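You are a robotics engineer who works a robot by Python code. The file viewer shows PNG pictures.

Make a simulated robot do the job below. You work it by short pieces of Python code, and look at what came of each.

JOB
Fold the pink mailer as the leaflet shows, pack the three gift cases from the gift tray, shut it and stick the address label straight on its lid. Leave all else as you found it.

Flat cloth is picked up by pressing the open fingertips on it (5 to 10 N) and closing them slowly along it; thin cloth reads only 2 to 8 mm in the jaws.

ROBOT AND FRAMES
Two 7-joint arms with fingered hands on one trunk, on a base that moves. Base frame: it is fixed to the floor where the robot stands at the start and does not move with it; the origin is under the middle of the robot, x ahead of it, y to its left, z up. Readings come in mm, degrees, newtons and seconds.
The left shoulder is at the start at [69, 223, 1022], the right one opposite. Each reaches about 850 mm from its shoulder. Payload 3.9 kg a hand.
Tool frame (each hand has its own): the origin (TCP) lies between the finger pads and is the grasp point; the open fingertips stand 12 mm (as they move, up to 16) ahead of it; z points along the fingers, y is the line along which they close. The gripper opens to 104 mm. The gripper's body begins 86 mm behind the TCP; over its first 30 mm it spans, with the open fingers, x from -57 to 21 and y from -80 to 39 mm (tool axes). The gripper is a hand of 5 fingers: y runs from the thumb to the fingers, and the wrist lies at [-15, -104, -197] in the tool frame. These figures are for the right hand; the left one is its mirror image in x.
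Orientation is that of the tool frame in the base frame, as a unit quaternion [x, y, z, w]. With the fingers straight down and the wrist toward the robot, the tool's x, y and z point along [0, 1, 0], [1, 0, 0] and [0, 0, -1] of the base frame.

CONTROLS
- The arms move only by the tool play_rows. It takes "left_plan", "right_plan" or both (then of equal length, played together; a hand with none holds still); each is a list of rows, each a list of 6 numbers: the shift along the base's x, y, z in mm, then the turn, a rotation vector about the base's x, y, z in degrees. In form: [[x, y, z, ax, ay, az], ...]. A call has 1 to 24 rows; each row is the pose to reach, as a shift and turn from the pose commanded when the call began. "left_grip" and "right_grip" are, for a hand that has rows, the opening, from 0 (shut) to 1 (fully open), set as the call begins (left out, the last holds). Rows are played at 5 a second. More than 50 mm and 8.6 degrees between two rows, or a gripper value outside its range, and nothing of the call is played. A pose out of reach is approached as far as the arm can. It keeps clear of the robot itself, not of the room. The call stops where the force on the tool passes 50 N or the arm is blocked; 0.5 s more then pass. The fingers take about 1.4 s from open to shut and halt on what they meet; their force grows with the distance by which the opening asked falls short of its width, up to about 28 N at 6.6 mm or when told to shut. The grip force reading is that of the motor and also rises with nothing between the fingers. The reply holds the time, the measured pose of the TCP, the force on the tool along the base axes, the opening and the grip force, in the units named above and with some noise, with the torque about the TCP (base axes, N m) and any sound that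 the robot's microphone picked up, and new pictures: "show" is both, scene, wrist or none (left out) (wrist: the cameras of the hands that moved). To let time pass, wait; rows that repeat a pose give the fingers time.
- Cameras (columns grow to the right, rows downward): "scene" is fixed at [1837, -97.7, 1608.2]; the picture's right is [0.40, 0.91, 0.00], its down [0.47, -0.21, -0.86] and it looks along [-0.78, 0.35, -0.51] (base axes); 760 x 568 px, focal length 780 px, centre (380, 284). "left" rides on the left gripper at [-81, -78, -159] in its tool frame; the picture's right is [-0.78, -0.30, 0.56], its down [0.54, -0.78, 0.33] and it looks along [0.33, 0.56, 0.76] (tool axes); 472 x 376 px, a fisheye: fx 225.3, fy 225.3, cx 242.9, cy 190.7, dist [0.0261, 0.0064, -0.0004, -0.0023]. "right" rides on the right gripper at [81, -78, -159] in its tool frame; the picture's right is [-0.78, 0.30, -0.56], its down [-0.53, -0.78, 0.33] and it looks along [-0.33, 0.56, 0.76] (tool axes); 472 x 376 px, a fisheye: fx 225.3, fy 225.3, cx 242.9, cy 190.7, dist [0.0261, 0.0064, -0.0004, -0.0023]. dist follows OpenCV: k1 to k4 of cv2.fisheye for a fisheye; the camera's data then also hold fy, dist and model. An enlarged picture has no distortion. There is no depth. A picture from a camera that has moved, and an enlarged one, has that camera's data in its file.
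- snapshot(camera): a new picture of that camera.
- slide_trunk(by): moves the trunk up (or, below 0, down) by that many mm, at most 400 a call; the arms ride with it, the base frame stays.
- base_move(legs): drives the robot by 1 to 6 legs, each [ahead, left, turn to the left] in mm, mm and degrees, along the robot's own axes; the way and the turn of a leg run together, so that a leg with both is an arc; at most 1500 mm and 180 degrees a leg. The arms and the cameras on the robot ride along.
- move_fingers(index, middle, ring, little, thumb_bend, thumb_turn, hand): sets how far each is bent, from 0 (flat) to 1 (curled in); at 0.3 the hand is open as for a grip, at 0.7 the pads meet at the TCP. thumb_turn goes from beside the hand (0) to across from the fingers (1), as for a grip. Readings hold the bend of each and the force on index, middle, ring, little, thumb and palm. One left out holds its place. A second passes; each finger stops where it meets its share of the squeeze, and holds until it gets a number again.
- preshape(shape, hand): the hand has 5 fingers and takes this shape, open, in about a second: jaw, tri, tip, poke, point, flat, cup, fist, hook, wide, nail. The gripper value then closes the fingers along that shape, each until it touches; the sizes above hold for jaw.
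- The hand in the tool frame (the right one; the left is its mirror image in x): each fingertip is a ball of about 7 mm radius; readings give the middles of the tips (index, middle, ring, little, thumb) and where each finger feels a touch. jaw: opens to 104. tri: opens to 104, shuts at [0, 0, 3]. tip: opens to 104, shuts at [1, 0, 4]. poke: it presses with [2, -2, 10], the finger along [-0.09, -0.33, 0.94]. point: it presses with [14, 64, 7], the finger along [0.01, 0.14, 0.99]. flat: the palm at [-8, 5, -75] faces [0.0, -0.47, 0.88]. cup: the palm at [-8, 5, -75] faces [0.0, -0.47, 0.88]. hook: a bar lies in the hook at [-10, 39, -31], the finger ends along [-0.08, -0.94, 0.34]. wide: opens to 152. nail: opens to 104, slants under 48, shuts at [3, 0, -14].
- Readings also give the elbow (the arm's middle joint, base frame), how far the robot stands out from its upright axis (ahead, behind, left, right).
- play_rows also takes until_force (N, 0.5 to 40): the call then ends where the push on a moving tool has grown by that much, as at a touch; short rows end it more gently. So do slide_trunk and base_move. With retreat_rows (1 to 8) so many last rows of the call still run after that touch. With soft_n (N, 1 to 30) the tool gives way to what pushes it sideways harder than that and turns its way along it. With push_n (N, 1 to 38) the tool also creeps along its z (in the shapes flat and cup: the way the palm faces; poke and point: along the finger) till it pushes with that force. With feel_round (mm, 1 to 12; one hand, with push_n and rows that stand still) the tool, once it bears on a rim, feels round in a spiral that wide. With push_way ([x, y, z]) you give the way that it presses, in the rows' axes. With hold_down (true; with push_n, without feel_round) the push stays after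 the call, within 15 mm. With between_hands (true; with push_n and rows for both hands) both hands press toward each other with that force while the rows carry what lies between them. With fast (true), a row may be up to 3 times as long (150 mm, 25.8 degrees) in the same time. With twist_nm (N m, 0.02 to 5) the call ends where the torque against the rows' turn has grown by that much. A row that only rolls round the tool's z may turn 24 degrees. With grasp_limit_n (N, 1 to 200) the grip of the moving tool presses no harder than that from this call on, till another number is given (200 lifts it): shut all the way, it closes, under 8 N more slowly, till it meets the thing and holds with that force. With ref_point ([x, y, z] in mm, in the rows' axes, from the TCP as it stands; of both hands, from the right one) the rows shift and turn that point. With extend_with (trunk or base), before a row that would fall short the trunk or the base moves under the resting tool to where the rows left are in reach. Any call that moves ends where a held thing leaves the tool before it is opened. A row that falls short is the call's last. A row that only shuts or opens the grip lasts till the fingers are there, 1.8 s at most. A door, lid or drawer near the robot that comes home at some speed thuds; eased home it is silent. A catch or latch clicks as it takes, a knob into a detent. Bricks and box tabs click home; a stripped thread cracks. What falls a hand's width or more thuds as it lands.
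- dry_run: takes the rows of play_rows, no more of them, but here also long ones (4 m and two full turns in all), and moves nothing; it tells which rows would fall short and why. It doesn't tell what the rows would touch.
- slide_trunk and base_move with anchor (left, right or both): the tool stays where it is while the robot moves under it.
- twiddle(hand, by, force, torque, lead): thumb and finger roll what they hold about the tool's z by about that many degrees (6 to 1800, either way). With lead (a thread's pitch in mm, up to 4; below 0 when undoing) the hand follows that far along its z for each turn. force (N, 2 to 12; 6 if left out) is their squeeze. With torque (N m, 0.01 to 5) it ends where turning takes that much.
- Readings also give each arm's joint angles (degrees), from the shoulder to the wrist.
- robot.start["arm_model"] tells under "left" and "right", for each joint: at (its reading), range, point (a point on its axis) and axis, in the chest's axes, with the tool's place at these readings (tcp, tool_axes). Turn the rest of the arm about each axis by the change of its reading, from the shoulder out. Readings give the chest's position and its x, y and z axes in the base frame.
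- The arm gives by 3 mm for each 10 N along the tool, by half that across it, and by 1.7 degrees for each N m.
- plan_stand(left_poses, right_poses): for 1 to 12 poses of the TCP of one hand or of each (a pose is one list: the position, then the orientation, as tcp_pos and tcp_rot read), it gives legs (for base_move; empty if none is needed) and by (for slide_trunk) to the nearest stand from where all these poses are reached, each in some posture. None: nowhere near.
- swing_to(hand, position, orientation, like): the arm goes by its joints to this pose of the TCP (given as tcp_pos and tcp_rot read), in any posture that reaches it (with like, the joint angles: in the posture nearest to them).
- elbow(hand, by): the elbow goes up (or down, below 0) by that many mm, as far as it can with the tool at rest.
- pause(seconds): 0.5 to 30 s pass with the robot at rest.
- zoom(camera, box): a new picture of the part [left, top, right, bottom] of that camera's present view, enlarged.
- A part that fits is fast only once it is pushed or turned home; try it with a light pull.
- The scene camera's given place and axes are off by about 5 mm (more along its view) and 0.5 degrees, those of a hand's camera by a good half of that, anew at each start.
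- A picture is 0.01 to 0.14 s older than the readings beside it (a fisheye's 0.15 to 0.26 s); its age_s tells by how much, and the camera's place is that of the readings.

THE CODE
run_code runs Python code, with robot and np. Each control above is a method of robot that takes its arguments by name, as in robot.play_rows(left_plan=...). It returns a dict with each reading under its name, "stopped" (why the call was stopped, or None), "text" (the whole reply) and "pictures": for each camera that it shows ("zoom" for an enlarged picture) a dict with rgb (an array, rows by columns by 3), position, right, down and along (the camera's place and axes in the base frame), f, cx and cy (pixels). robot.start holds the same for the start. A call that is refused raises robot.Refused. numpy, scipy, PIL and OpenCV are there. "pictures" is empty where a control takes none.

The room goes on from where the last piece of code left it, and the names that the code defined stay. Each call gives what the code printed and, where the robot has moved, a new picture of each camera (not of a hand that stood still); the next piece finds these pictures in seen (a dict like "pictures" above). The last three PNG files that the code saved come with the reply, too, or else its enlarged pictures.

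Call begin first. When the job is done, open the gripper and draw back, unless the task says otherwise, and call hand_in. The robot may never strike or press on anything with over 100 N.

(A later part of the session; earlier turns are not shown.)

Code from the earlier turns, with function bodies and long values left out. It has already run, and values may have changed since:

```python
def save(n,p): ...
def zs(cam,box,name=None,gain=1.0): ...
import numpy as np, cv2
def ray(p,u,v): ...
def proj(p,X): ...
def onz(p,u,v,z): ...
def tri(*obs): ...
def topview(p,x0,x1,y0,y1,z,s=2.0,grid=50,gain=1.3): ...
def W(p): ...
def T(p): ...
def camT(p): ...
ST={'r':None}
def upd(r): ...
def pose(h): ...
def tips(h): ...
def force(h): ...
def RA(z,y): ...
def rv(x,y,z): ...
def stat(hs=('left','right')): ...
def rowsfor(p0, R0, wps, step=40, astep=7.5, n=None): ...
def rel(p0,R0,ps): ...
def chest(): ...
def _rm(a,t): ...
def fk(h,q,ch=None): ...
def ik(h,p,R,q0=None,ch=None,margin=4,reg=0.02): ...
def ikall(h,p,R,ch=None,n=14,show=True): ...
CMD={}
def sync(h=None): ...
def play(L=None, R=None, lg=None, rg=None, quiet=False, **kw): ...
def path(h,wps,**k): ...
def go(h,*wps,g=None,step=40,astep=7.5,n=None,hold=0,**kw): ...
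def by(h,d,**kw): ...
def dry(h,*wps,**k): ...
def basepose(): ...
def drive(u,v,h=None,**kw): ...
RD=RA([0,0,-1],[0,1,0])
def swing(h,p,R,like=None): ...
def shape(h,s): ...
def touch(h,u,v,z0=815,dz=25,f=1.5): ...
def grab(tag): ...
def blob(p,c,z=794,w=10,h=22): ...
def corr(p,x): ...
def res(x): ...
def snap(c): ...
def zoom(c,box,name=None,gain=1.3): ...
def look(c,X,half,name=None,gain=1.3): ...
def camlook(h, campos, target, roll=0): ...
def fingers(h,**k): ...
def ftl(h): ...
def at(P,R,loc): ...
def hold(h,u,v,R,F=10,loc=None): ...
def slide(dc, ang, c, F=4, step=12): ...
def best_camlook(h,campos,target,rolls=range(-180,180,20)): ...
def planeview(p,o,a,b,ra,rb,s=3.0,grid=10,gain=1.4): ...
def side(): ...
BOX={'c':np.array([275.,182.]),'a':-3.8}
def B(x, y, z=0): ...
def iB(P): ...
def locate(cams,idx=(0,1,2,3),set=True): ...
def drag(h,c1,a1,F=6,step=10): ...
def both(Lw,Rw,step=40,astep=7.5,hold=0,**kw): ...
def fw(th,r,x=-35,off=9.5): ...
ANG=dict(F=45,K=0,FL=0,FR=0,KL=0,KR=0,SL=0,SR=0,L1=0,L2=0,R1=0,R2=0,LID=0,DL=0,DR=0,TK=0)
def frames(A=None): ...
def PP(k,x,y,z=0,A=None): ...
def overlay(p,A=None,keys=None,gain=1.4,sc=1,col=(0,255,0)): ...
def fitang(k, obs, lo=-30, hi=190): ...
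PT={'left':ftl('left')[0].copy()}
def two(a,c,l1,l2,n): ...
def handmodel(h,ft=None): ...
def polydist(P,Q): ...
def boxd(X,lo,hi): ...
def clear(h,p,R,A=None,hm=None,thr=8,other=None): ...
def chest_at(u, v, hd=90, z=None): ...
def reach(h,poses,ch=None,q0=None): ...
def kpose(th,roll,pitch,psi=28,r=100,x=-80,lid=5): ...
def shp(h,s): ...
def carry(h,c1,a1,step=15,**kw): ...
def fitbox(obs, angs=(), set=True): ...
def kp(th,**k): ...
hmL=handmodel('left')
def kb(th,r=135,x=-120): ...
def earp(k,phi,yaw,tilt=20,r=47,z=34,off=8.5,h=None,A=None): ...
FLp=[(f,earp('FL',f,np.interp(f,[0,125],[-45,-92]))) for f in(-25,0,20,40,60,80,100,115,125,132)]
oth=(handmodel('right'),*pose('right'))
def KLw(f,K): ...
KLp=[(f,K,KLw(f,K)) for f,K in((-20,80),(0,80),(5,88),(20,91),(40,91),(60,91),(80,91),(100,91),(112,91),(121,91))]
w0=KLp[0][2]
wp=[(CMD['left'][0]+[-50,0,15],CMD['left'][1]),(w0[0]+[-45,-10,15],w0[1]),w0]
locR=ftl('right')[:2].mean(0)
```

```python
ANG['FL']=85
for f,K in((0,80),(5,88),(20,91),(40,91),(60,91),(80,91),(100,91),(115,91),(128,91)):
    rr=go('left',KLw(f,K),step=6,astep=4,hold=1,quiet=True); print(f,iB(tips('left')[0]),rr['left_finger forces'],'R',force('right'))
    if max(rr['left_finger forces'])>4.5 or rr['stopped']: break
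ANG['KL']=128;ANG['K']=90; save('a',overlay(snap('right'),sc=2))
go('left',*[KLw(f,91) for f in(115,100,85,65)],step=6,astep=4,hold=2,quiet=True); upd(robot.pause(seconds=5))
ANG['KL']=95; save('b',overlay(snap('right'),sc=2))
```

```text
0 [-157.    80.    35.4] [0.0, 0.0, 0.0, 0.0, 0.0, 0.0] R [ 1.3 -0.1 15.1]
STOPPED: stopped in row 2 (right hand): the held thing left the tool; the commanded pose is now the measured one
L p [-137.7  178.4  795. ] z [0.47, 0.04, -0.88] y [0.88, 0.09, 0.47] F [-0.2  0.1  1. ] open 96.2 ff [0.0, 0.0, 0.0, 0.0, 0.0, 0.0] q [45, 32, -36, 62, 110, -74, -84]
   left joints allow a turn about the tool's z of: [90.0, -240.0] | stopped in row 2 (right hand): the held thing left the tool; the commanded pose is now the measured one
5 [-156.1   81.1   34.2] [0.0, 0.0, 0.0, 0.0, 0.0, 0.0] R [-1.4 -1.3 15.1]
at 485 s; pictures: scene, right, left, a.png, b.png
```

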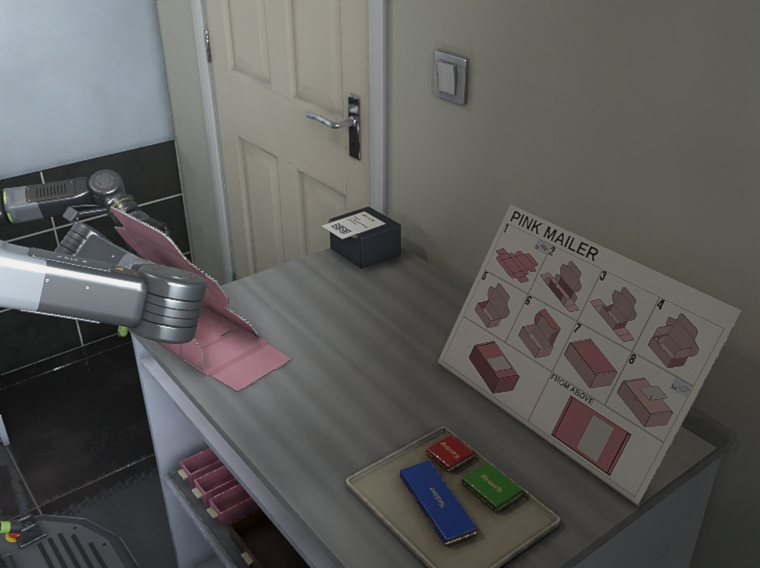

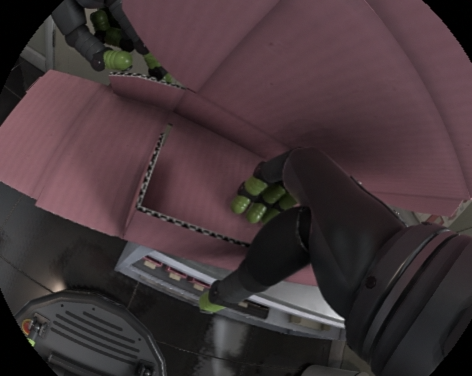

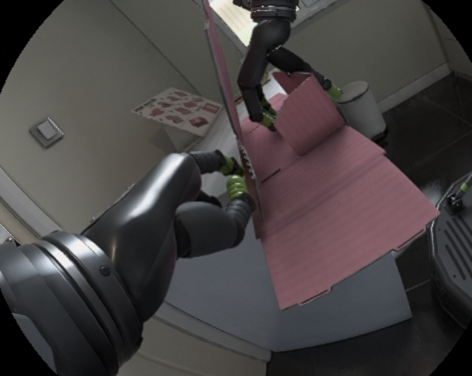

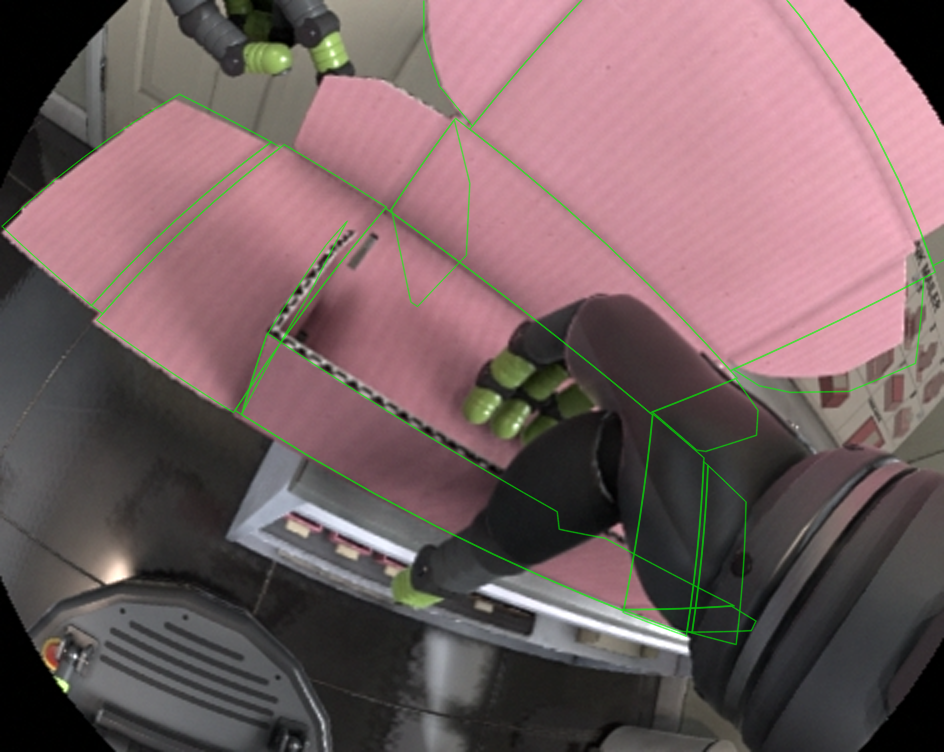

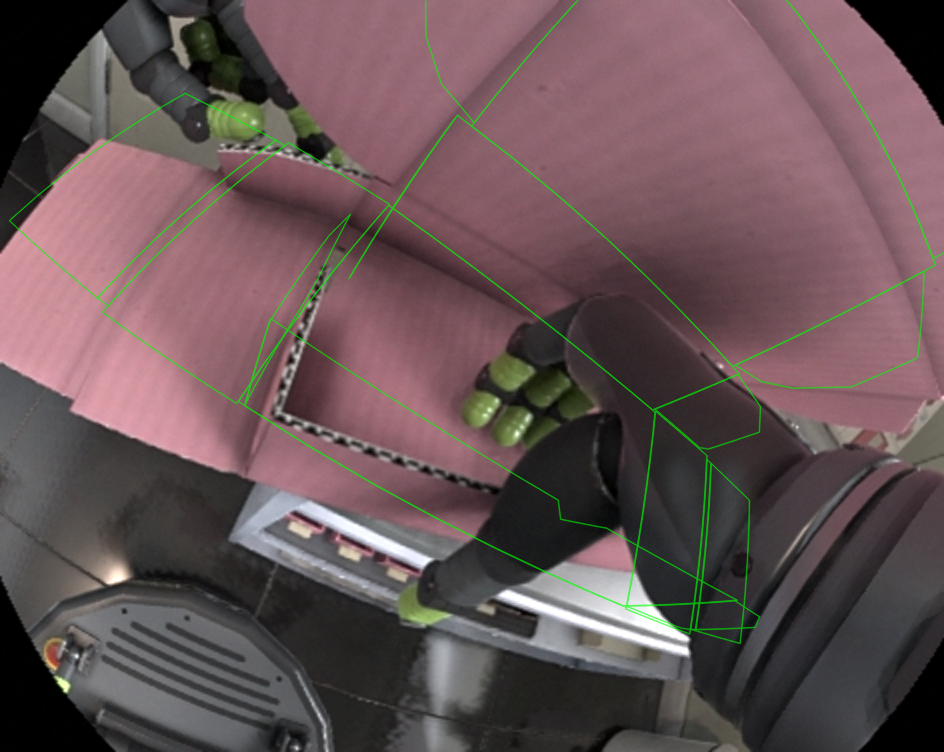

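```python
stat(); print(iB(tips('left')[0]))
class Halt(Exception): pass
_play=play
def play(*a,ok=False,**kw):
    r=_play(*a,**kw)
    if r['stopped'] and not ok and not any(k in kw for k in('until_force','twist_nm')): raise Halt(r['stopped'])
    return r
sync('left')
for i in range(4):
    rr=by('left',[-7,15,0],step=5,quiet=True,ok=True); print(iB(tips('left')[0]),rr['left_finger forces'])
upd(robot.pause(seconds=2)); stat()
PR=snap('right');PL=snap('left'); save('a',overlay(PR,sc=2,keys=['B'])); save('b',overlay(PL,sc=2,keys=['B'])); Z2=zoom('scene',[60,150,370,380],'c')
```

```text
L p [-116.   120.6  800. ] z [0.46, 0.06, -0.89] y [0.88, 0.11, 0.46] F [-0.9  0.8  2.2] open 96.0 ff [2.3, 0.1, 0.0, 0.0, 0.0, 0.1] q [34, 38, -34, 83, 107, -66, -75]
R p [ 58.4  46.4 801.8] z [-0.02, 0.02, -1.0] y [0.03, 1.0, 0.02] F [ 1.3 -3.2 15.4] open 72.9 ff [5.3, 7.3, 0.0, 0.1, 7.0, 0.0] q [71, 27, -98, 121, 26, -91, 100]
[-133.3   25.3   37.5]
[-143.    40.2   34.7] [0.0, 0.0, 0.1, 0.0, 0.1, 0.0]
[-149.1   54.8   33.7] [0.0, 0.1, 0.1, 0.1, 0.1, 0.0]
[-158.    69.7   34.7] [0.0, 0.1, 0.1, 0.0, 0.0, 0.0]
[-163.8   84.3   34.3] [0.0, 0.1, 0.0, 0.1, 0.0, 0.0]
L p [-144.   181.4  797. ] z [0.46, 0.06, -0.88] y [0.88, 0.11, 0.47] F [-0.7 -0.7 -0.1] open 0.1 ff [0.0, 0.1, 0.1, 0.0, 0.1, 0.0] q [45, 32, -35, 62, 109, -74, -84]
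R p [ 58.4  46.5 801.8] z [-0.02, 0.02, -1.0] y [0.03, 1.0, 0.02] F [ 2.  -3.6 15.3] open 72.5 ff [5.8, 6.9, 0.0, 0.0, 7.2, 0.0] q [71, 27, -98, 121, 26, -91, 100]
at 493 s; pictures: scene, left, a.png, b.png, c.png
```

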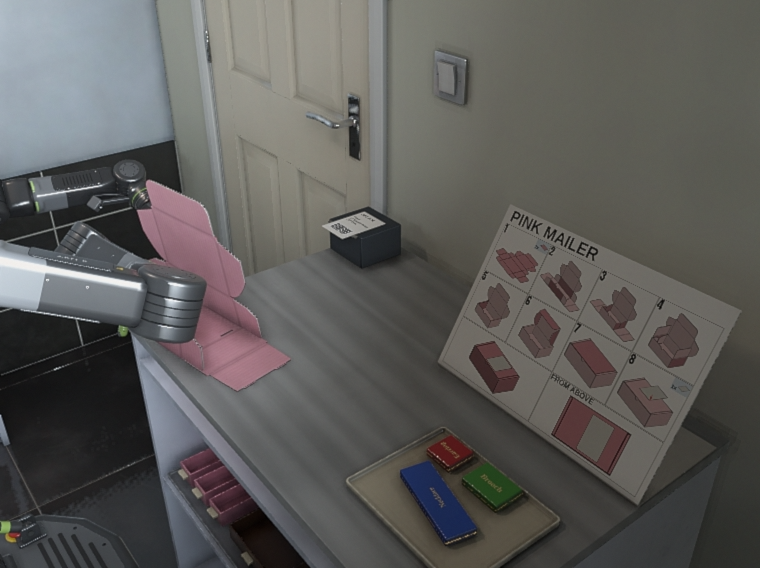

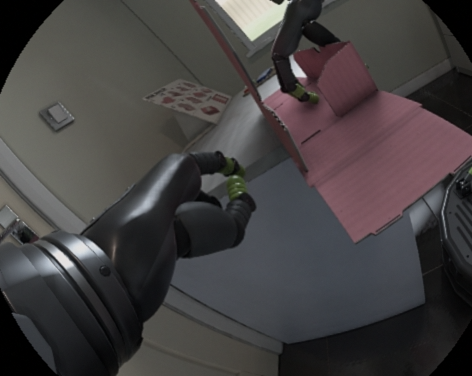

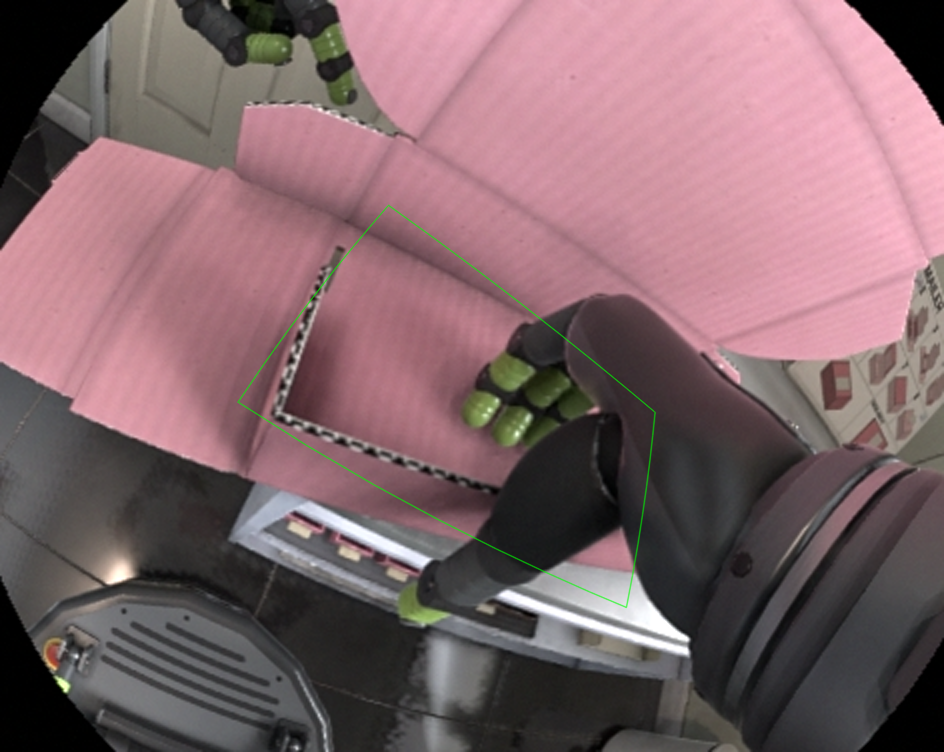

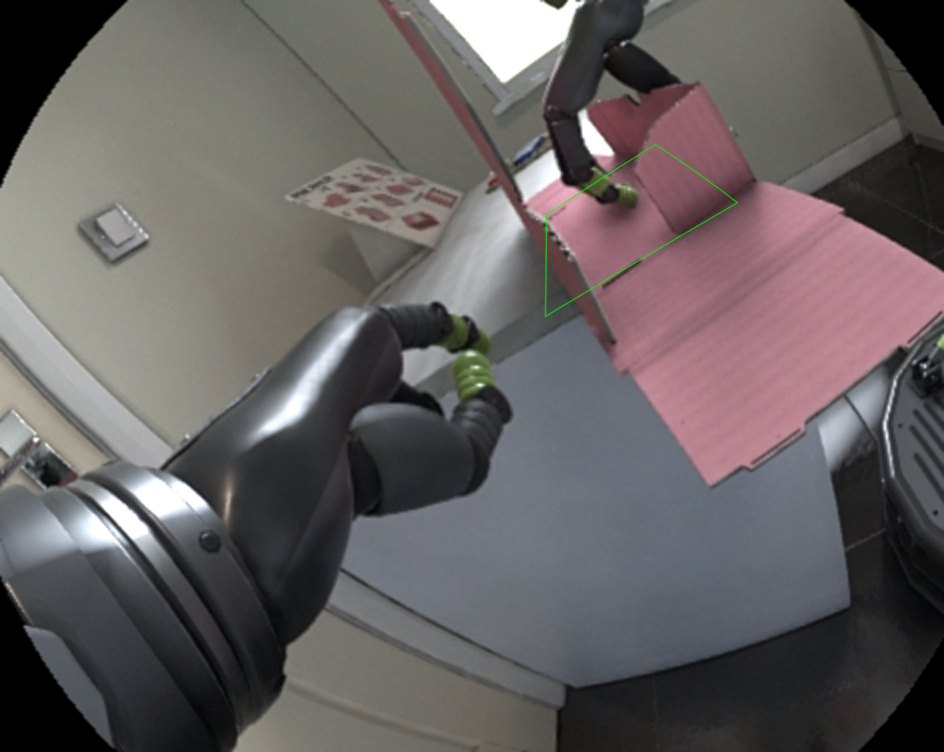

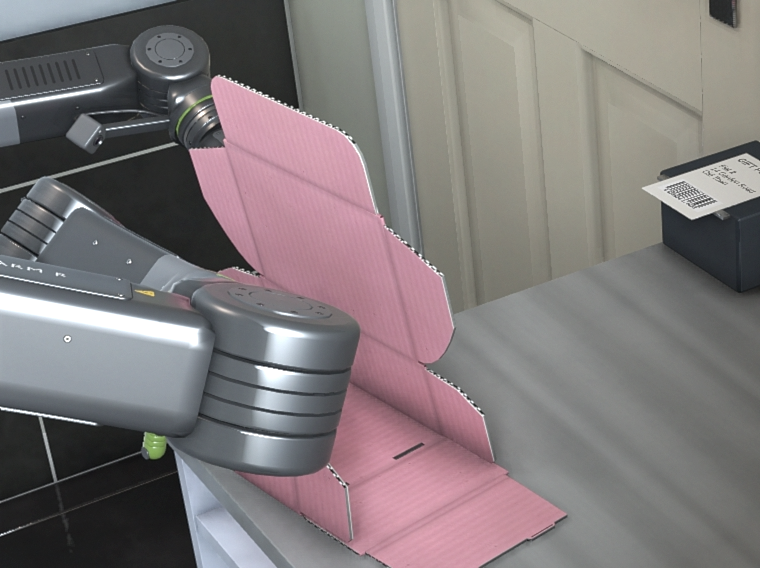

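```python
ANG.update(K=97,LID=3,KL=0,F=90,FL=88); BOX['a']=12
fitbox([(PR,100/2,138/2,'L2',61,68),(PR,222/2,168/2,'SL',67.5,68),(PR,73/2,408/2,'SL',-67.5,68),(Z2,409,451,'B',101,35),(Z2,567,516,'R2',-61,68),(Z2,191,149,'DL',101,60),(Z2,484,415,'KR',-50,62),(PR,278/2,415/2,'F',104.5,68.5),(PR,247/2,105/2,'KL',50,62),(PR,415/2,140/2,'LID',-96.5,0)],angs=('K','LID','F','SL','KL'))
sync('right'); by('right',[0,0,14],step=7,quiet=True,ok=True)
fingers('right',thumb_turn=0.7,thumb_bend=0.15); print(ST['r']['right_bend'],ftl('right'))
save('a',overlay(snap('right'),sc=2)); save('b',overlay(zoom('scene',[60,150,370,380])))
```

```text
fit [69.9 82.1  9.8 98.7 -1.6 91.2 -5.6  6.4] res [ 1.  -0.8  1.6 -0.2  1.3  1.6 -1.3 -1.1 -0.6 -2.9 -0.6 -1.2 -1.5 -0.1  0.1  0.  -0.7 -0.5  2.5 -0.2]
STOPPED: stopped in row 2 (right hand): the held thing left the tool; the commanded pose is now the measured one
R p [ 60.   46.8 807.7] z [-0.0, -0.01, -1.0] y [0.04, 1.0, -0.01] F [ 0.1  0.2 -0.3] open 68.9 ff [0.1, 0.1, 0.0, 0.1, 0.0, 0.0] q [72, 27, -96, 121, 28, -92, 99]
   right joints allow a turn about the tool's z of: [80.0, -70.0] | stopped in row 2 (right hand): the held thing left the tool; the commanded pose is now the measured one
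[0.59, 0.55, 0.55, 0.54, 0.25, 0.84] [[  6.   23.7   2.2]
 [-10.3  26.8   3.8]
 [-29.   27.1  -0.2]
 [-43.2  30.3 -11.9]
 [ 22.4 -70.2  -3. ]]
at 495 s; pictures: scene, right, a.png, b.png
```

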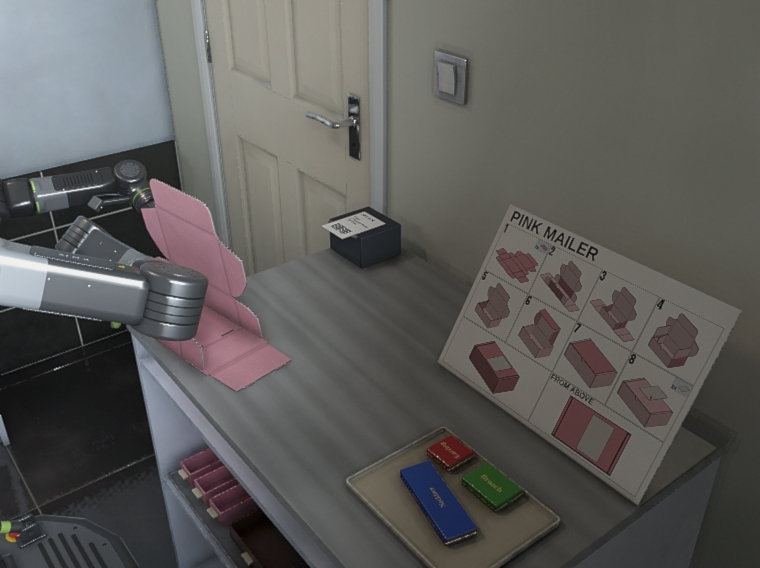

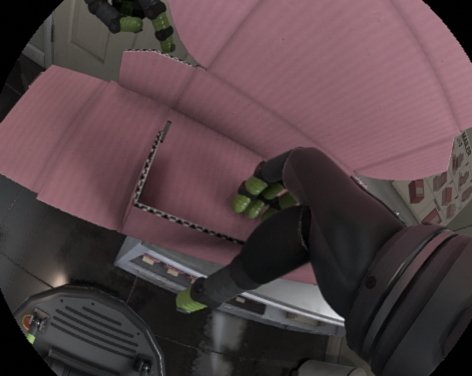

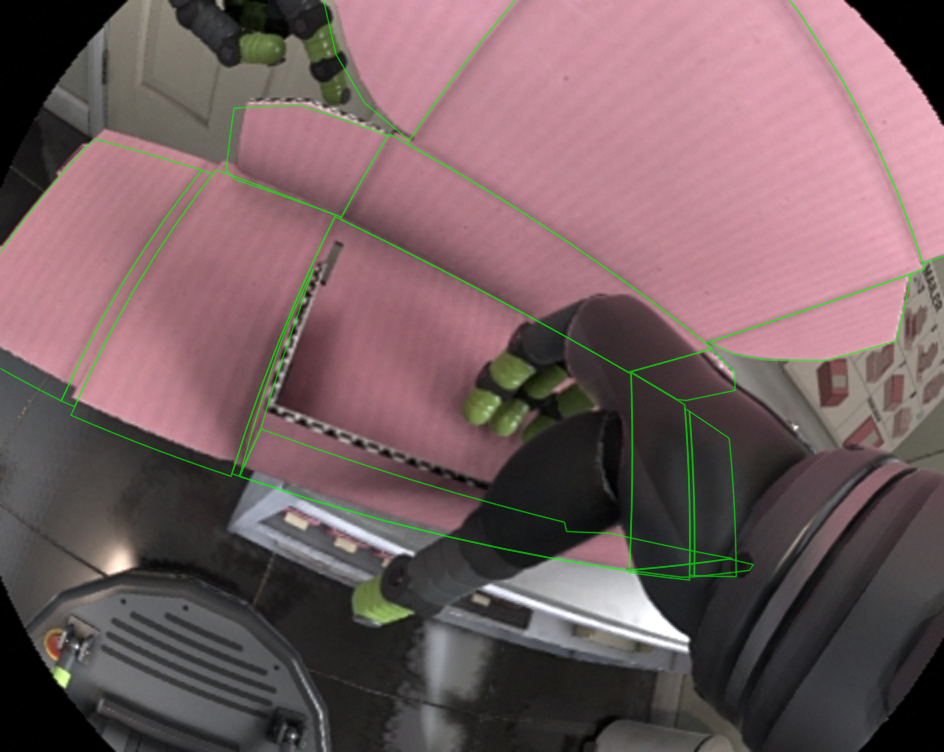

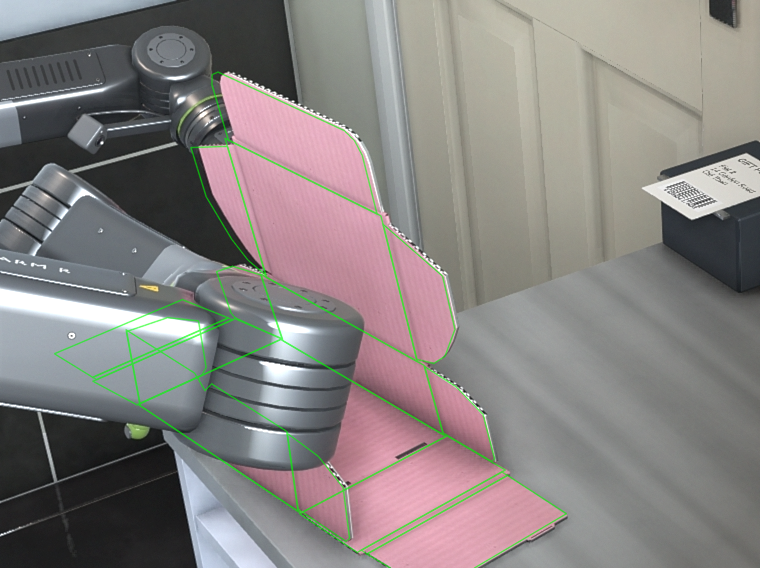

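```python
BOX['c']=np.array([71,83.]); ANG['F']=94
fingers('right',index=0.55,middle=0.55); locR=ftl('right')[:2].mean(0); print(ftl('right'))
hold('right',*B(-25,-15)[:2],rv(0,0,3)*RD,F=22,loc=locR); print(iB(tips('right')))
oth=(handmodel('right'),*pose('right'))
def KLw(f,K):
    return earp('KL',f,np.interp(f,[0,120],[-86,-84]),tilt=25,A={'K':K},r=np.interp(f,[0,40],[51,47]),z=27)
seq=[(-15,97),(0,97),(10,97),(20,97),(40,96),(60,95),(80,93),(100,92),(115,92),(127,92)]
for f,K in seq[::2]+seq[-1:]: print(f,clear('left',*KLw(f,K),{'KL':max(f,0),'K':K,'LID':3},hmL,other=oth))
for f,K in seq:
    rr=go('left',KLw(f,K),step=6,astep=4,hold=1,quiet=True); print(f,iB(tips('left')[0]),rr['left_finger forces'],'R',force('right'))
    if max(rr['left_finger forces'])>4: break
ANG['KL']=f;ANG['K']=K; save('a',overlay(snap('right'),sc=2))
```

```text
[[  6.   25.8   3.8]
 [-10.3  26.8   3.8]
 [-29.   27.1  -0.2]
 [-43.2  30.3 -11.9]
 [ 41.9 -71.  -10. ]]
R p [ 48.1  39.3 803.9] z [-0.01, 0.03, -1.0] y [-0.05, 1.0, 0.03] F [ 3.2 -3.8 21.7] open 90.7 ff [13.4, 7.8, 0.0, 0.0, 0.1, 0.0] q [71, 26, -98, 122, 24, -90, 97]
   right joints allow a turn about the tool's z of: [80.0, -70.0]
[ 40.3  64.2 801.9]
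[[ -33.4  -13.3   10.4]
 [ -17.   -15.5   10.2]
 [   2.1  -15.7   13.2]
 [  16.6  -14.7   24.9]
 [ -83.4 -106.4   22.4]]
-15 {}
10 {'KL:idx': 3, 'KL:idxD': 0}
40 {'KL:idx': 4, 'KL:idxD': 0}
80 {'KL:idx': 4, 'KL:idxD': 0}
115 {'KL:idx': 3, 'KL:idxD': 0}
127 {'KL:idx': 2, 'KL:idxD': 0}
-15 [-153.6   86.1   26.8] [0.1, 0.1, 0.0, 0.0, 0.1, 0.0] R [ 2.8 -2.2 21.7]
0 [-158.2   71.5   25.5] [0.1, 0.1, 0.0, 0.1, 0.1, 0.0] R [ 1.3 -2.4 20.4]
10 [-156.2   63.9   26.1] [0.7, 0.0, 0.0, 0.0, 0.0, 0.0] R [ 2.6 -2.6 21.2]
20 [-154.4   56.9   23.6] [1.1, 0.0, 0.1, 0.0, 0.0, 0.0] R [ 2.7 -0.6 20. ]
40 [-149.2   42.2   22.9] [1.8, 0.0, 0.1, 0.1, 0.1, 0.0] R [ 1.7 -0.4 20.4]
60 [-137.6   29.5   21.9] [1.8, 0.0, 0.0, 0.0, 0.0, 0.0] R [ 0.9 -2.7 20.4]
80 [-124.1   22.6   22. ] [0.7, 0.1, 0.1, 0.1, 0.1, 0.0] R [ 1.4 -1.5 21.4]
100 [-105.4   18.9   22.3] [0.7, 0.0, 0.1, 0.0, 0.1, 0.0] R [-0.3 -0.1 20. ]
115 [-93.2  18.1  24.9] [0.9, 0.0, 0.0, 0.0, 0.0, 0.0] R [ 0.9 -1.9 19.8]
127 [-85.3  22.9  25.5] [0.7, 0.1, 0.0, 0.1, 0.0, 0.0] R [ 0.4 -3.  21.2]
at 514 s; pictures: scene, right, left, a.png
```

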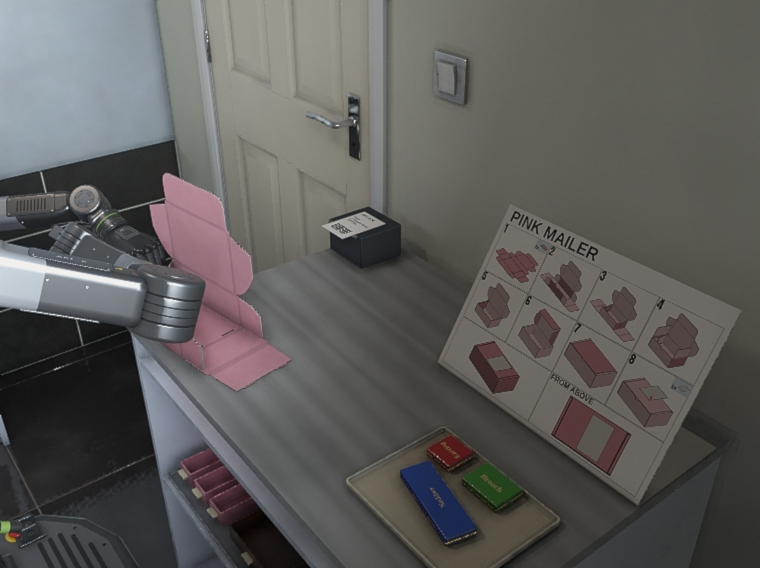

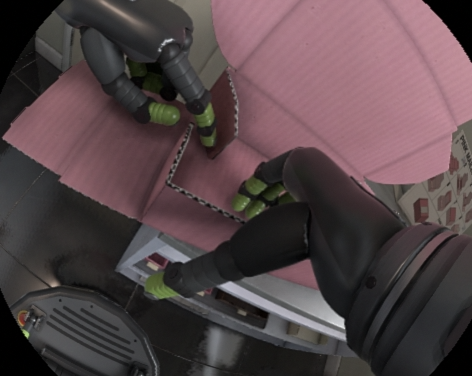

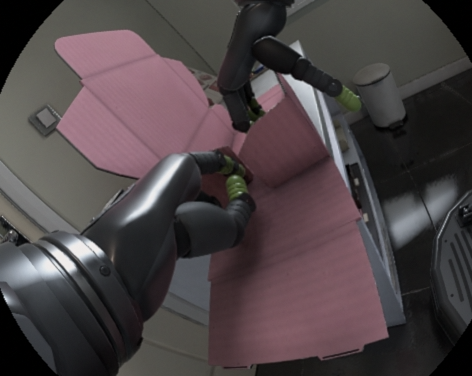

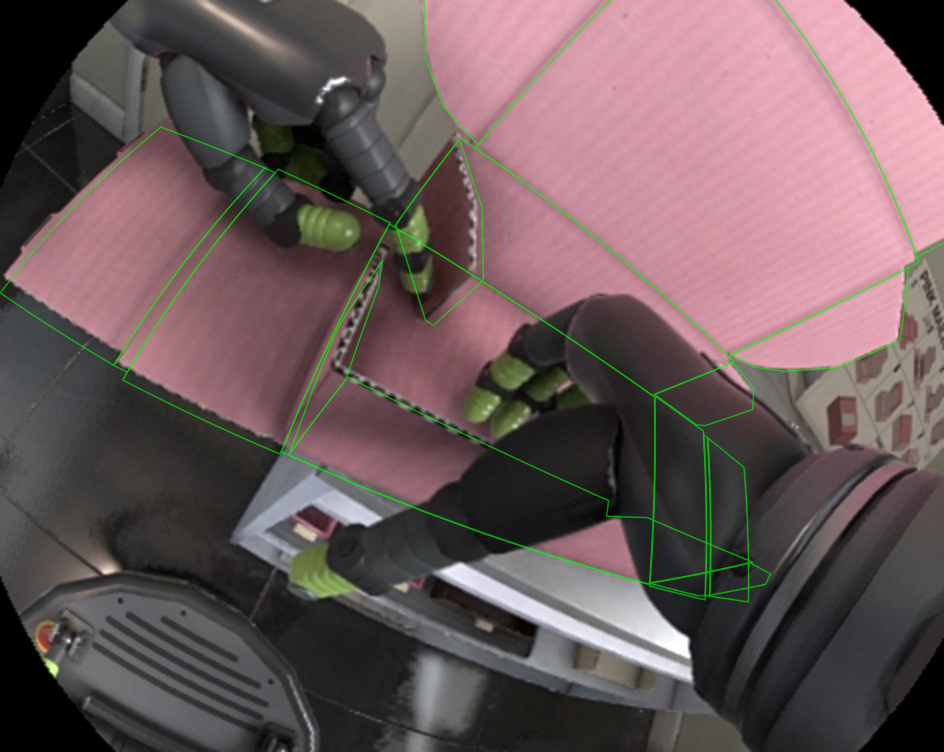

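```python
go('left',KLw(135,92),step=4,hold=2,quiet=True)
go('left',*[KLw(f,92) for f in(120,105,90,75,55)],step=6,astep=4,hold=2,quiet=True)
go('left',CMD['left'][0]+[-50,-8,25],quiet=True); upd(robot.pause(seconds=5))
ANG['KL']=90; save('a',overlay(snap('right'),sc=2)); save('b',overlay(look('left',B(-105,0,35),90)))
```

```text
at 526 s; pictures: scene, right, left, a.png, b.png
```

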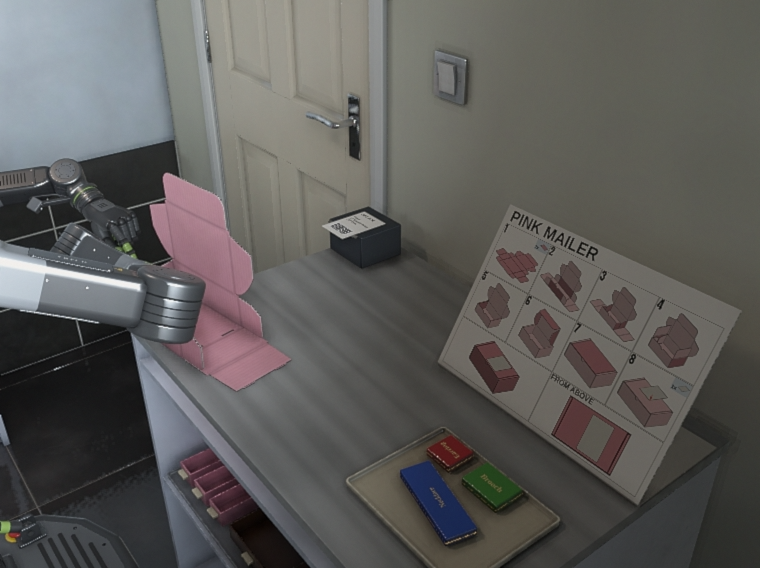

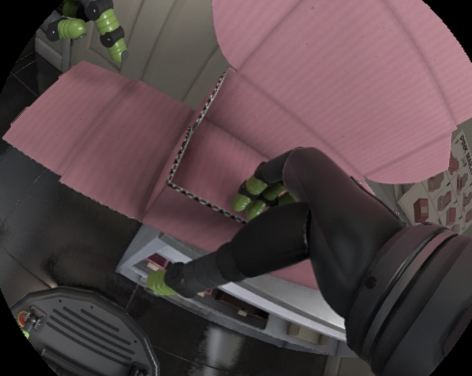

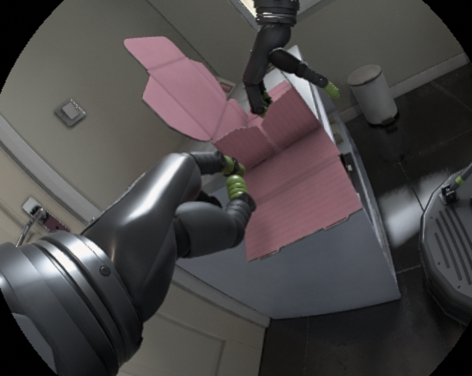

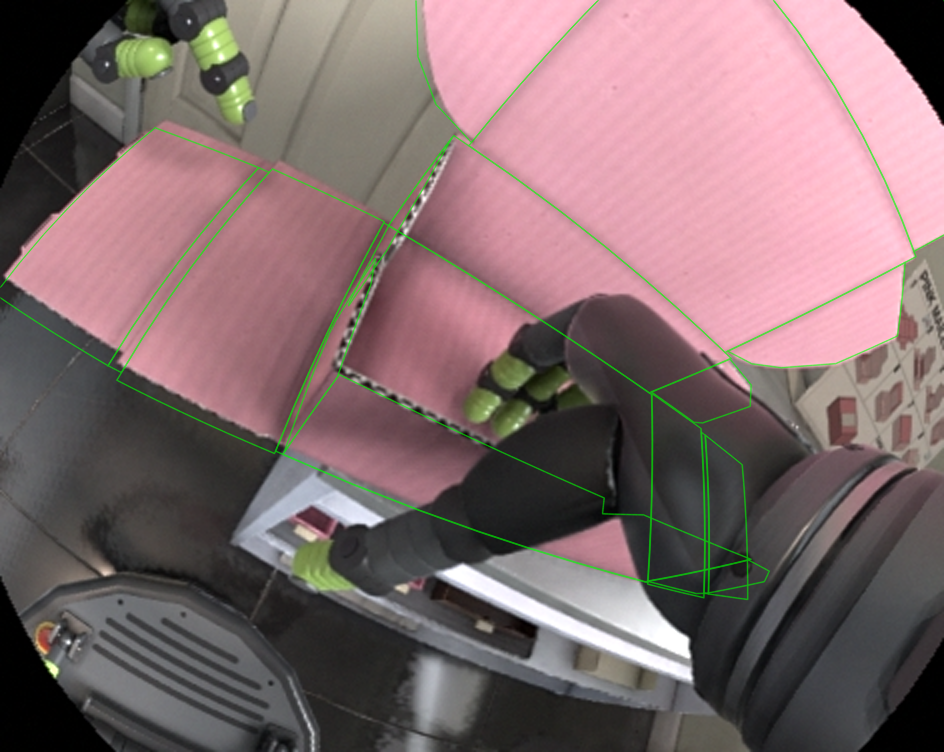

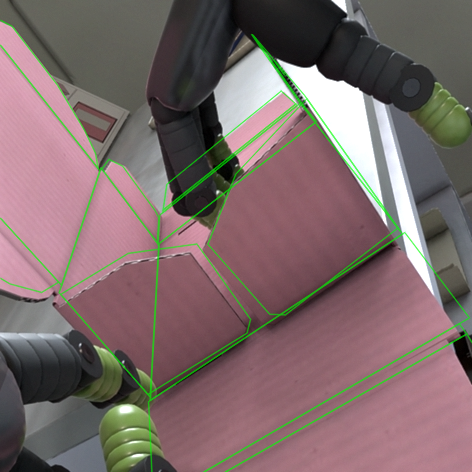

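```python
ANG.update(K=91,LID=0,KL=90,FL=89,F=93,DL=-8,SL=-3)
Rp=rv(0,0,BOX['a']-45)*rv(35,0,0)*RD
def kb(th,r=140,x=-92): return at(PP('LID',x,r-68,8.5,{**ANG,'K':th,'LID':0}),Rp,PT['left'])
sync('right'); by('right',[0,0,14],step=7,quiet=True,ok=True); sync('right')
fingers('right',thumb_turn=0.85,thumb_bend=0.1); print(ftl('right')); locR=ftl('right')[:2].mean(0)
Rh=rv(0,0,BOX['a']+8)*rv(6,0,0)*RD
print(clear('right',*at(B(28,-12,9.5),Rh,locR)))
go('right',at(B(28,-12,18),Rh,locR),step=10,astep=3,quiet=True)
hold('right',*B(28,-12)[:2],Rh,F=22,loc=locR); print(iB(tips('right')))
oth=(handmodel('right'),*pose('right'))
w=kb(104); wp=[(CMD['left'][0]+[-20,-50,90],CMD['left'][1]),(w[0]+[-50,-20,0],Rp),w,kb(84)]
for p,R in path('left',wp):
    c=clear('left',p,R,{},hmL,thr=10,other=oth)
    if c: print(p,c)
dry('left',*wp)
```

```text
[[  6.5  26.7   4.3]
 [-11.6  26.8   2.2]
 [-29.   27.1  -0.2]
 [-43.2  30.3 -11.9]
 [ 23.9 -74.9  -5.6]]
{'B:ringD': 3, 'B:idxD': -1, 'B:midD': 1, 'table:ringD': 6, 'table:idxD': 1, 'table:midD': 4}
R p [105.7  48.4 801.6] z [-0.04, 0.12, -0.99] y [-0.3, 0.94, 0.13] F [ 3.8 -4.8 21.6] open 89.4 ff [13.2, 8.3, 0.0, 0.1, 0.1, 0.0] q [72, 44, -102, 128, 15, -69, 84]
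   right joints allow a turn about the tool's z of: [100.0, -60.0]
[ 92.3  72.4 802.2]
[[  19.1  -14.1   10.7]
 [  37.2  -11.6   10.9]
 [  53.2   -9.4   13.8]
 [  67.1   -5.8   25.8]
 [  15.4 -118.2    7. ]]
[-69.4  80.7 893.5] {'LID:idxD': 7, 'DL:idxD': 8}
[-73.5 104.5 896.6] {'LID:idx': -4, 'LID:idxD': -3, 'DL:mid': 8, 'DL:ring': 4, 'DL:idx': -8, 'DL:idxD': -3}
every row is in reach
at 533 s; pictures: scene, right
```

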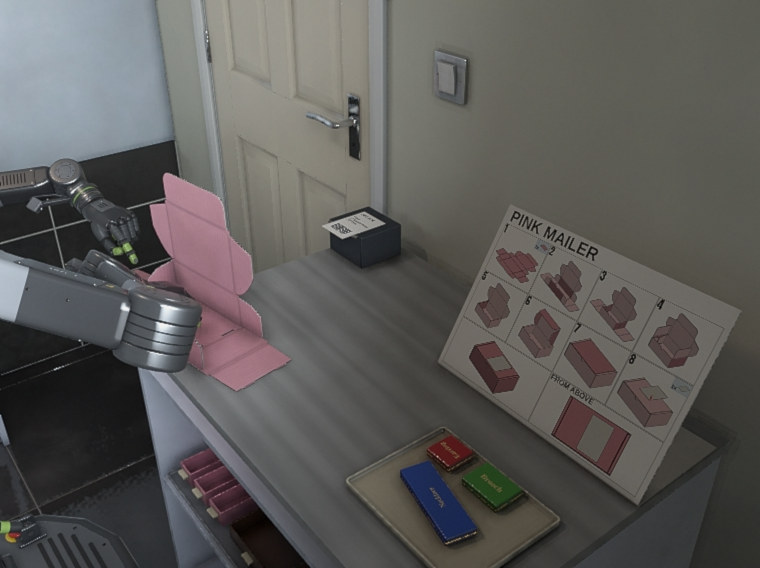

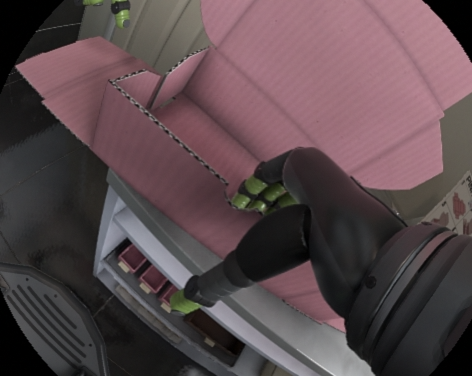

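```python
go('left',*wp[:3],quiet=True)
for th in(92,87,83):
    rr=go('left',kb(th),step=5,hold=1,quiet=True); print(th,rr['left_finger forces'][0],iB(tips('left')[0]))
go('left',kb(104),step=8,quiet=True); go('left',wp[1],quiet=True); upd(robot.pause(seconds=1))
ANG['K']=86; save('a',overlay(snap('right'),sc=2)); save('b',overlay(zoom('scene',[60,150,370,380]))); save('c',overlay(snap('left'),sc=2))
```

```text
92 0.0 [-91.1  55.  139.3]
87 0.1 [-92.5  65.4 138.3]
83 0.1 [-91.2  76.2 137.6]
at 544 s; pictures: scene, left, a.png, b.png, c.png
```

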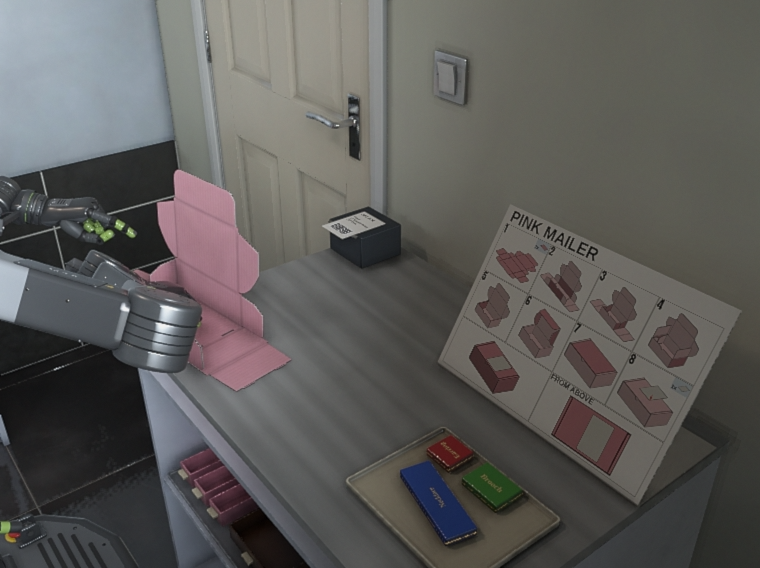

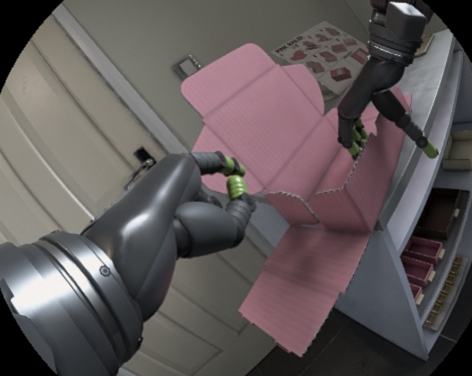

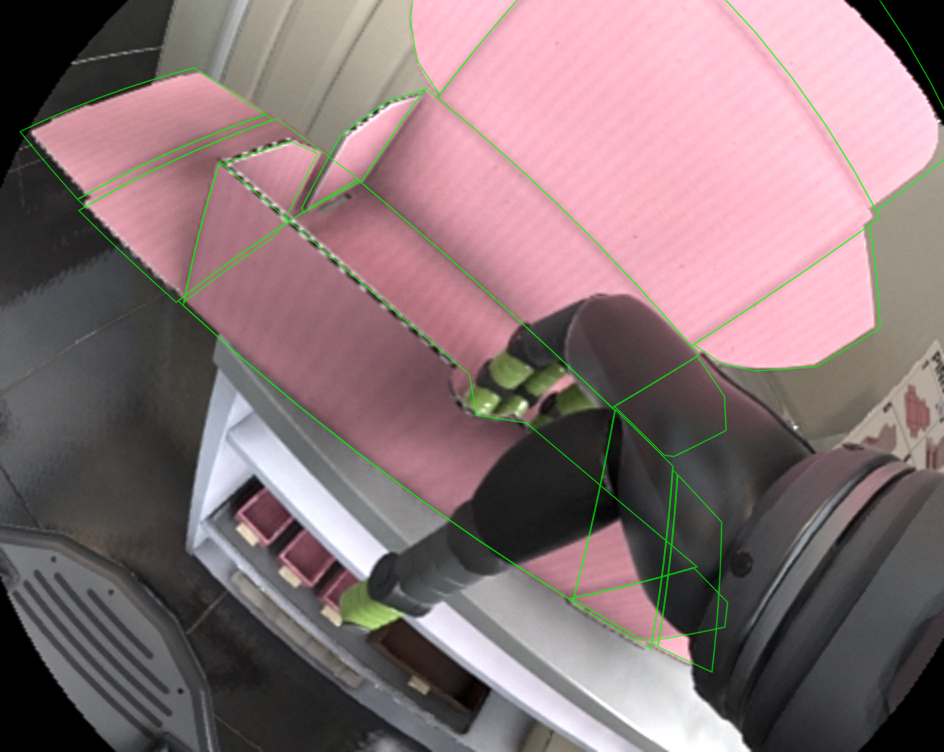

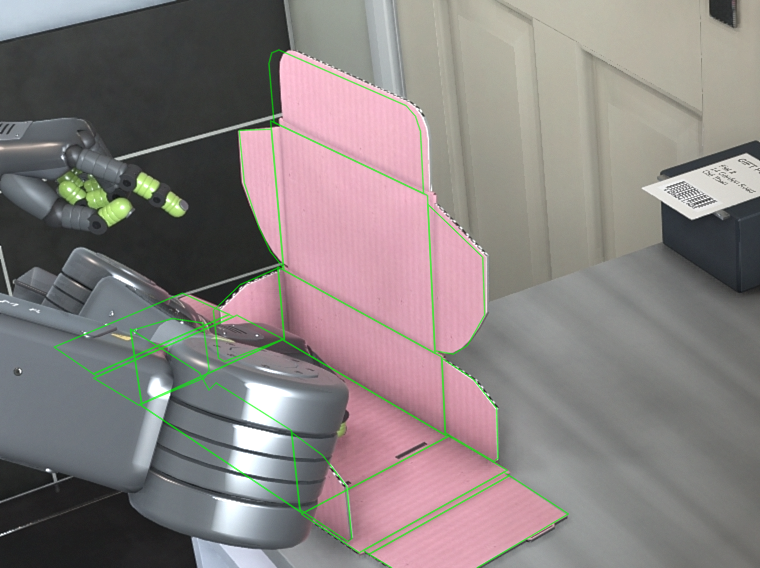

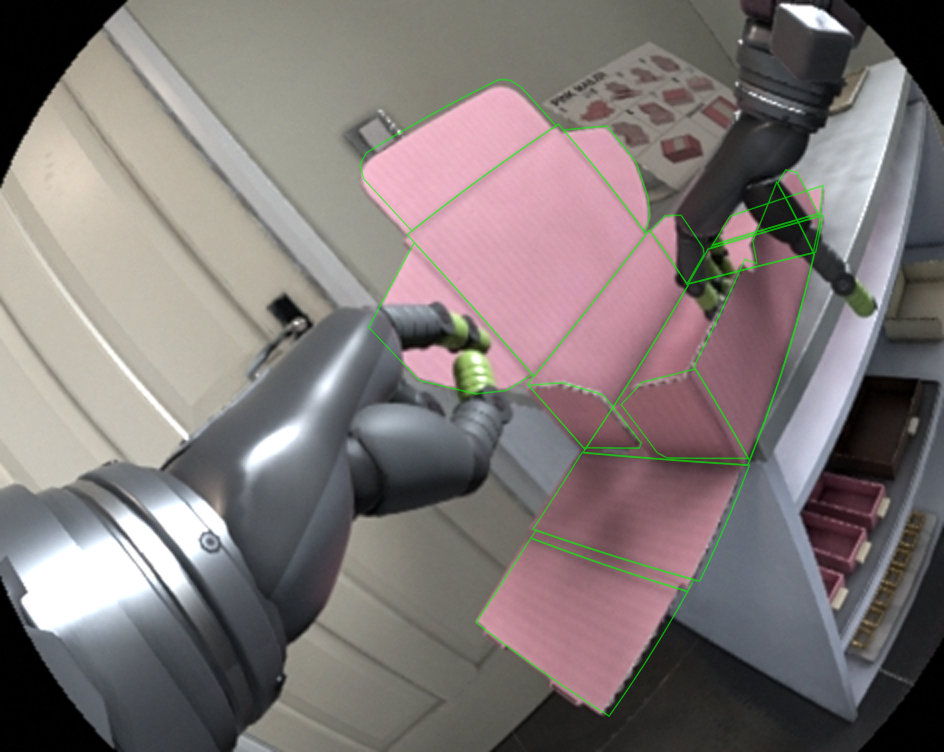

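```python
ANG.update(K=86,F=92.5)
def sidep(h,th,tilt,yaw,X=-15,r=48,roll=0,off=8.5):
    k='L' if h=='left' else 'R'; s=1 if h=='left' else -1
    A={**ANG,'S'+k:th,k+'1':roll/2,k+'2':roll/2}
    R=rv(0,0,BOX['a']-s*yaw)*rv(tilt,0,0)*RD
    return at(PP(k+'2',s*X,r,-off,A),R,PT[h]),A
seqS=[(-10,52,55),(0,52,55),(10,52,55),(20,52,57),(35,50,60),(50,46,64),(65,42,68),(80,38,72),(90,35,75)]
for th,ti,ya in seqS:
    w,A=sidep('left',th,ti,ya,roll=0 if th<10 else 6); A['SL']=max(A['SL'],-3); print(th,iB(w[0]+w[1].apply(PT['left'])),clear('left',*w,A,hmL,other=oth))
w0=sidep('left',*seqS[0])[0]; back=rv(0,0,BOX['a']-55).apply([0,-55,0])
wp=[(CMD['left'][0]+[-100,-70,0],CMD['left'][1]),(w0[0]+back+[0,0,70],w0[1]),(w0[0]+back,w0[1]),w0]
for p,R in path('left',wp):
    c=clear('left',p,R,{},hmL,thr=10,other=oth)
    if c: print(p,c)
reach('left',wp+[sidep('left',*s)[0] for s in seqS[2::2]]);
```

```text
-10 [-226.7  -15.   -28.1] {'L2:idx': -6, 'L2:idxD': 2}
0 [-230.  -15.   -7.] {'L2:idx': -5, 'L2:idxD': -7}
10 [-229.3  -15.    19.8] {'L2:idx': -8, 'L2:idxD': -7}
20 [-224.3  -15.    40.7] {'L2:idx': -8, 'L2:idxD': -7}
35 [-210.1  -15.    69.6] {'L2:idx': -4, 'L2:idxD': -3}
50 [-189.   -15.    93.8] {'L2:idx': -1, 'L2:idxD': 0}
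65 [-162.3  -15.   111.8] {'L2:idx': 3, 'L2:idxD': 0}
80 [-131.9  -15.   122.2] {'L2:idx': 6, 'L2:idxD': 0}
90 [-110.6  -15.   124.6] {'L2:idx': 8, 'L2:idxD': 0}
[-207.    -7.3  713.2] {'L2:idx': 4, 'L2:idxD': 5}
[-187.5   12.1  713.2] {'L2:idx': -6, 'L2:idxD': 2}
   [-39, 42, 24, 140, 79, -31, -33] 0.9 0.3 elbow [-426. -475.  958.]
   [-24, 15, 24, 107, 114, -63, -93] 0.0 0.0 elbow [-294. -455.  857.]
   [-20, 12, 22, 92, 115, -68, -105] 0.0 0.0 elbow [-279. -435.  845.]
   [-15, 10, 17, 92, 110, -63, -103] 0.0 0.0 elbow [-264. -410.  834.]
   [-17, 12, 18, 101, 109, -60, -95] 0.0 0.0 elbow [-275. -421.  839.]
   [-15, 17, 16, 110, 104, -59, -82] 0.0 0.0 elbow [-304. -410.  845.]
   [-7, 25, 9, 119, 92, -61, -60] 0.0 0.0 elbow [-340. -361.  850.]
   [5, 26, -1, 120, 82, -67, -47] 0.0 0.0 elbow [-345. -297.  852.]
at 544 s; pictures: none, as the robot has not moved
```

```python
seqS=[(-10,72,70),(0,72,70),(10,70,70),(20,66,70),(35,58,72),(50,50,74),(65,43,76),(80,38,78),(90,35,80)]
for th,ti,ya in seqS:
    w,A=sidep('left',th,ti,ya,roll=0 if th<10 else 6,r=52); A['SL']=max(A['SL'],-3); print(th,iB(w[0]+w[1].apply(PT['left'])),clear('left',*w,A,hmL,other=oth))
w0=sidep('left',*seqS[0],r=52)[0]; back=rv(0,0,BOX['a']-70).apply([0,-40,0])
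wp=[(CMD['left'][0]+[-110,-20,-20],rv(0,0,-20)*CMD['left'][1]),(w0[0]+back+[0,0,70],w0[1]),(w0[0]+back,w0[1]),w0]
for p,R in path('left',wp):
    c=clear('left',p,R,{},hmL,thr=10,other=oth)
    if c: print(p,c)
allw=wp+[sidep('left',*s,r=52)[0] for s in seqS[2::2]]
reach('left',allw); dry('left',*allw)
```

```text
-10 [-230.6  -15.   -28.8] {'L2:idx': 5, 'L2:idxD': 7}
0 [-234.  -15.   -7.] {'L2:idx': -9, 'L2:idxD': -8}
10 [-233.1  -15.    20.9] {'L2:idx': -5, 'L2:idxD': -4}
20 [-227.8  -15.    42.5] {'L2:idx': -3, 'L2:idxD': -2}
35 [-213.1  -15.    72.2] {'L2:idx': -1, 'L2:idxD': 0}
50 [-191.2  -15.    97.1] {'L2:idx': 1, 'L2:idxD': 0}
65 [-163.6  -15.   115.6] {'L2:idx': 3, 'L2:idxD': 0}
80 [-132.2  -15.   126.2] {'L2:idx': 6, 'L2:idxD': 0}
90 [-110.2  -15.   128.6] {'L2:idx': 8, 'L2:idxD': 0}
[-177.7   31.4  702.2] {'L2:idx': 5, 'L2:idxD': 7}
   [-11, 35, 19, 118, 97, -65, -57] 0.0 0.0 elbow [-393. -374.  883.]
   [-2, 11, 25, 76, 122, -93, -104] 0.0 0.0 elbow [-273. -338.  826.]
   [4, 13, 23, 54, 119, -99, -118] 0.0 0.0 elbow [-280. -303.  828.]
   [6, 9, 21, 55, 117, -96, -118] 0.0 0.0 elbow [-261. -294.  825.]
   [1, 9, 22, 72, 117, -90, -108] 0.0 0.0 elbow [-260. -323.  823.]
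   [-4, 12, 20, 95, 108, -81, -88] 0.0 0.0 elbow [-277. -347.  827.]
   [1, 17, 14, 112, 92, -78, -64] 0.0 0.0 elbow [-303. -321.  834.]
   [10, 18, 4, 116, 82, -80, -51] 0.0 0.0 elbow [-302. -274.  838.]
every row is in reach
at 544 s; pictures: scene
```

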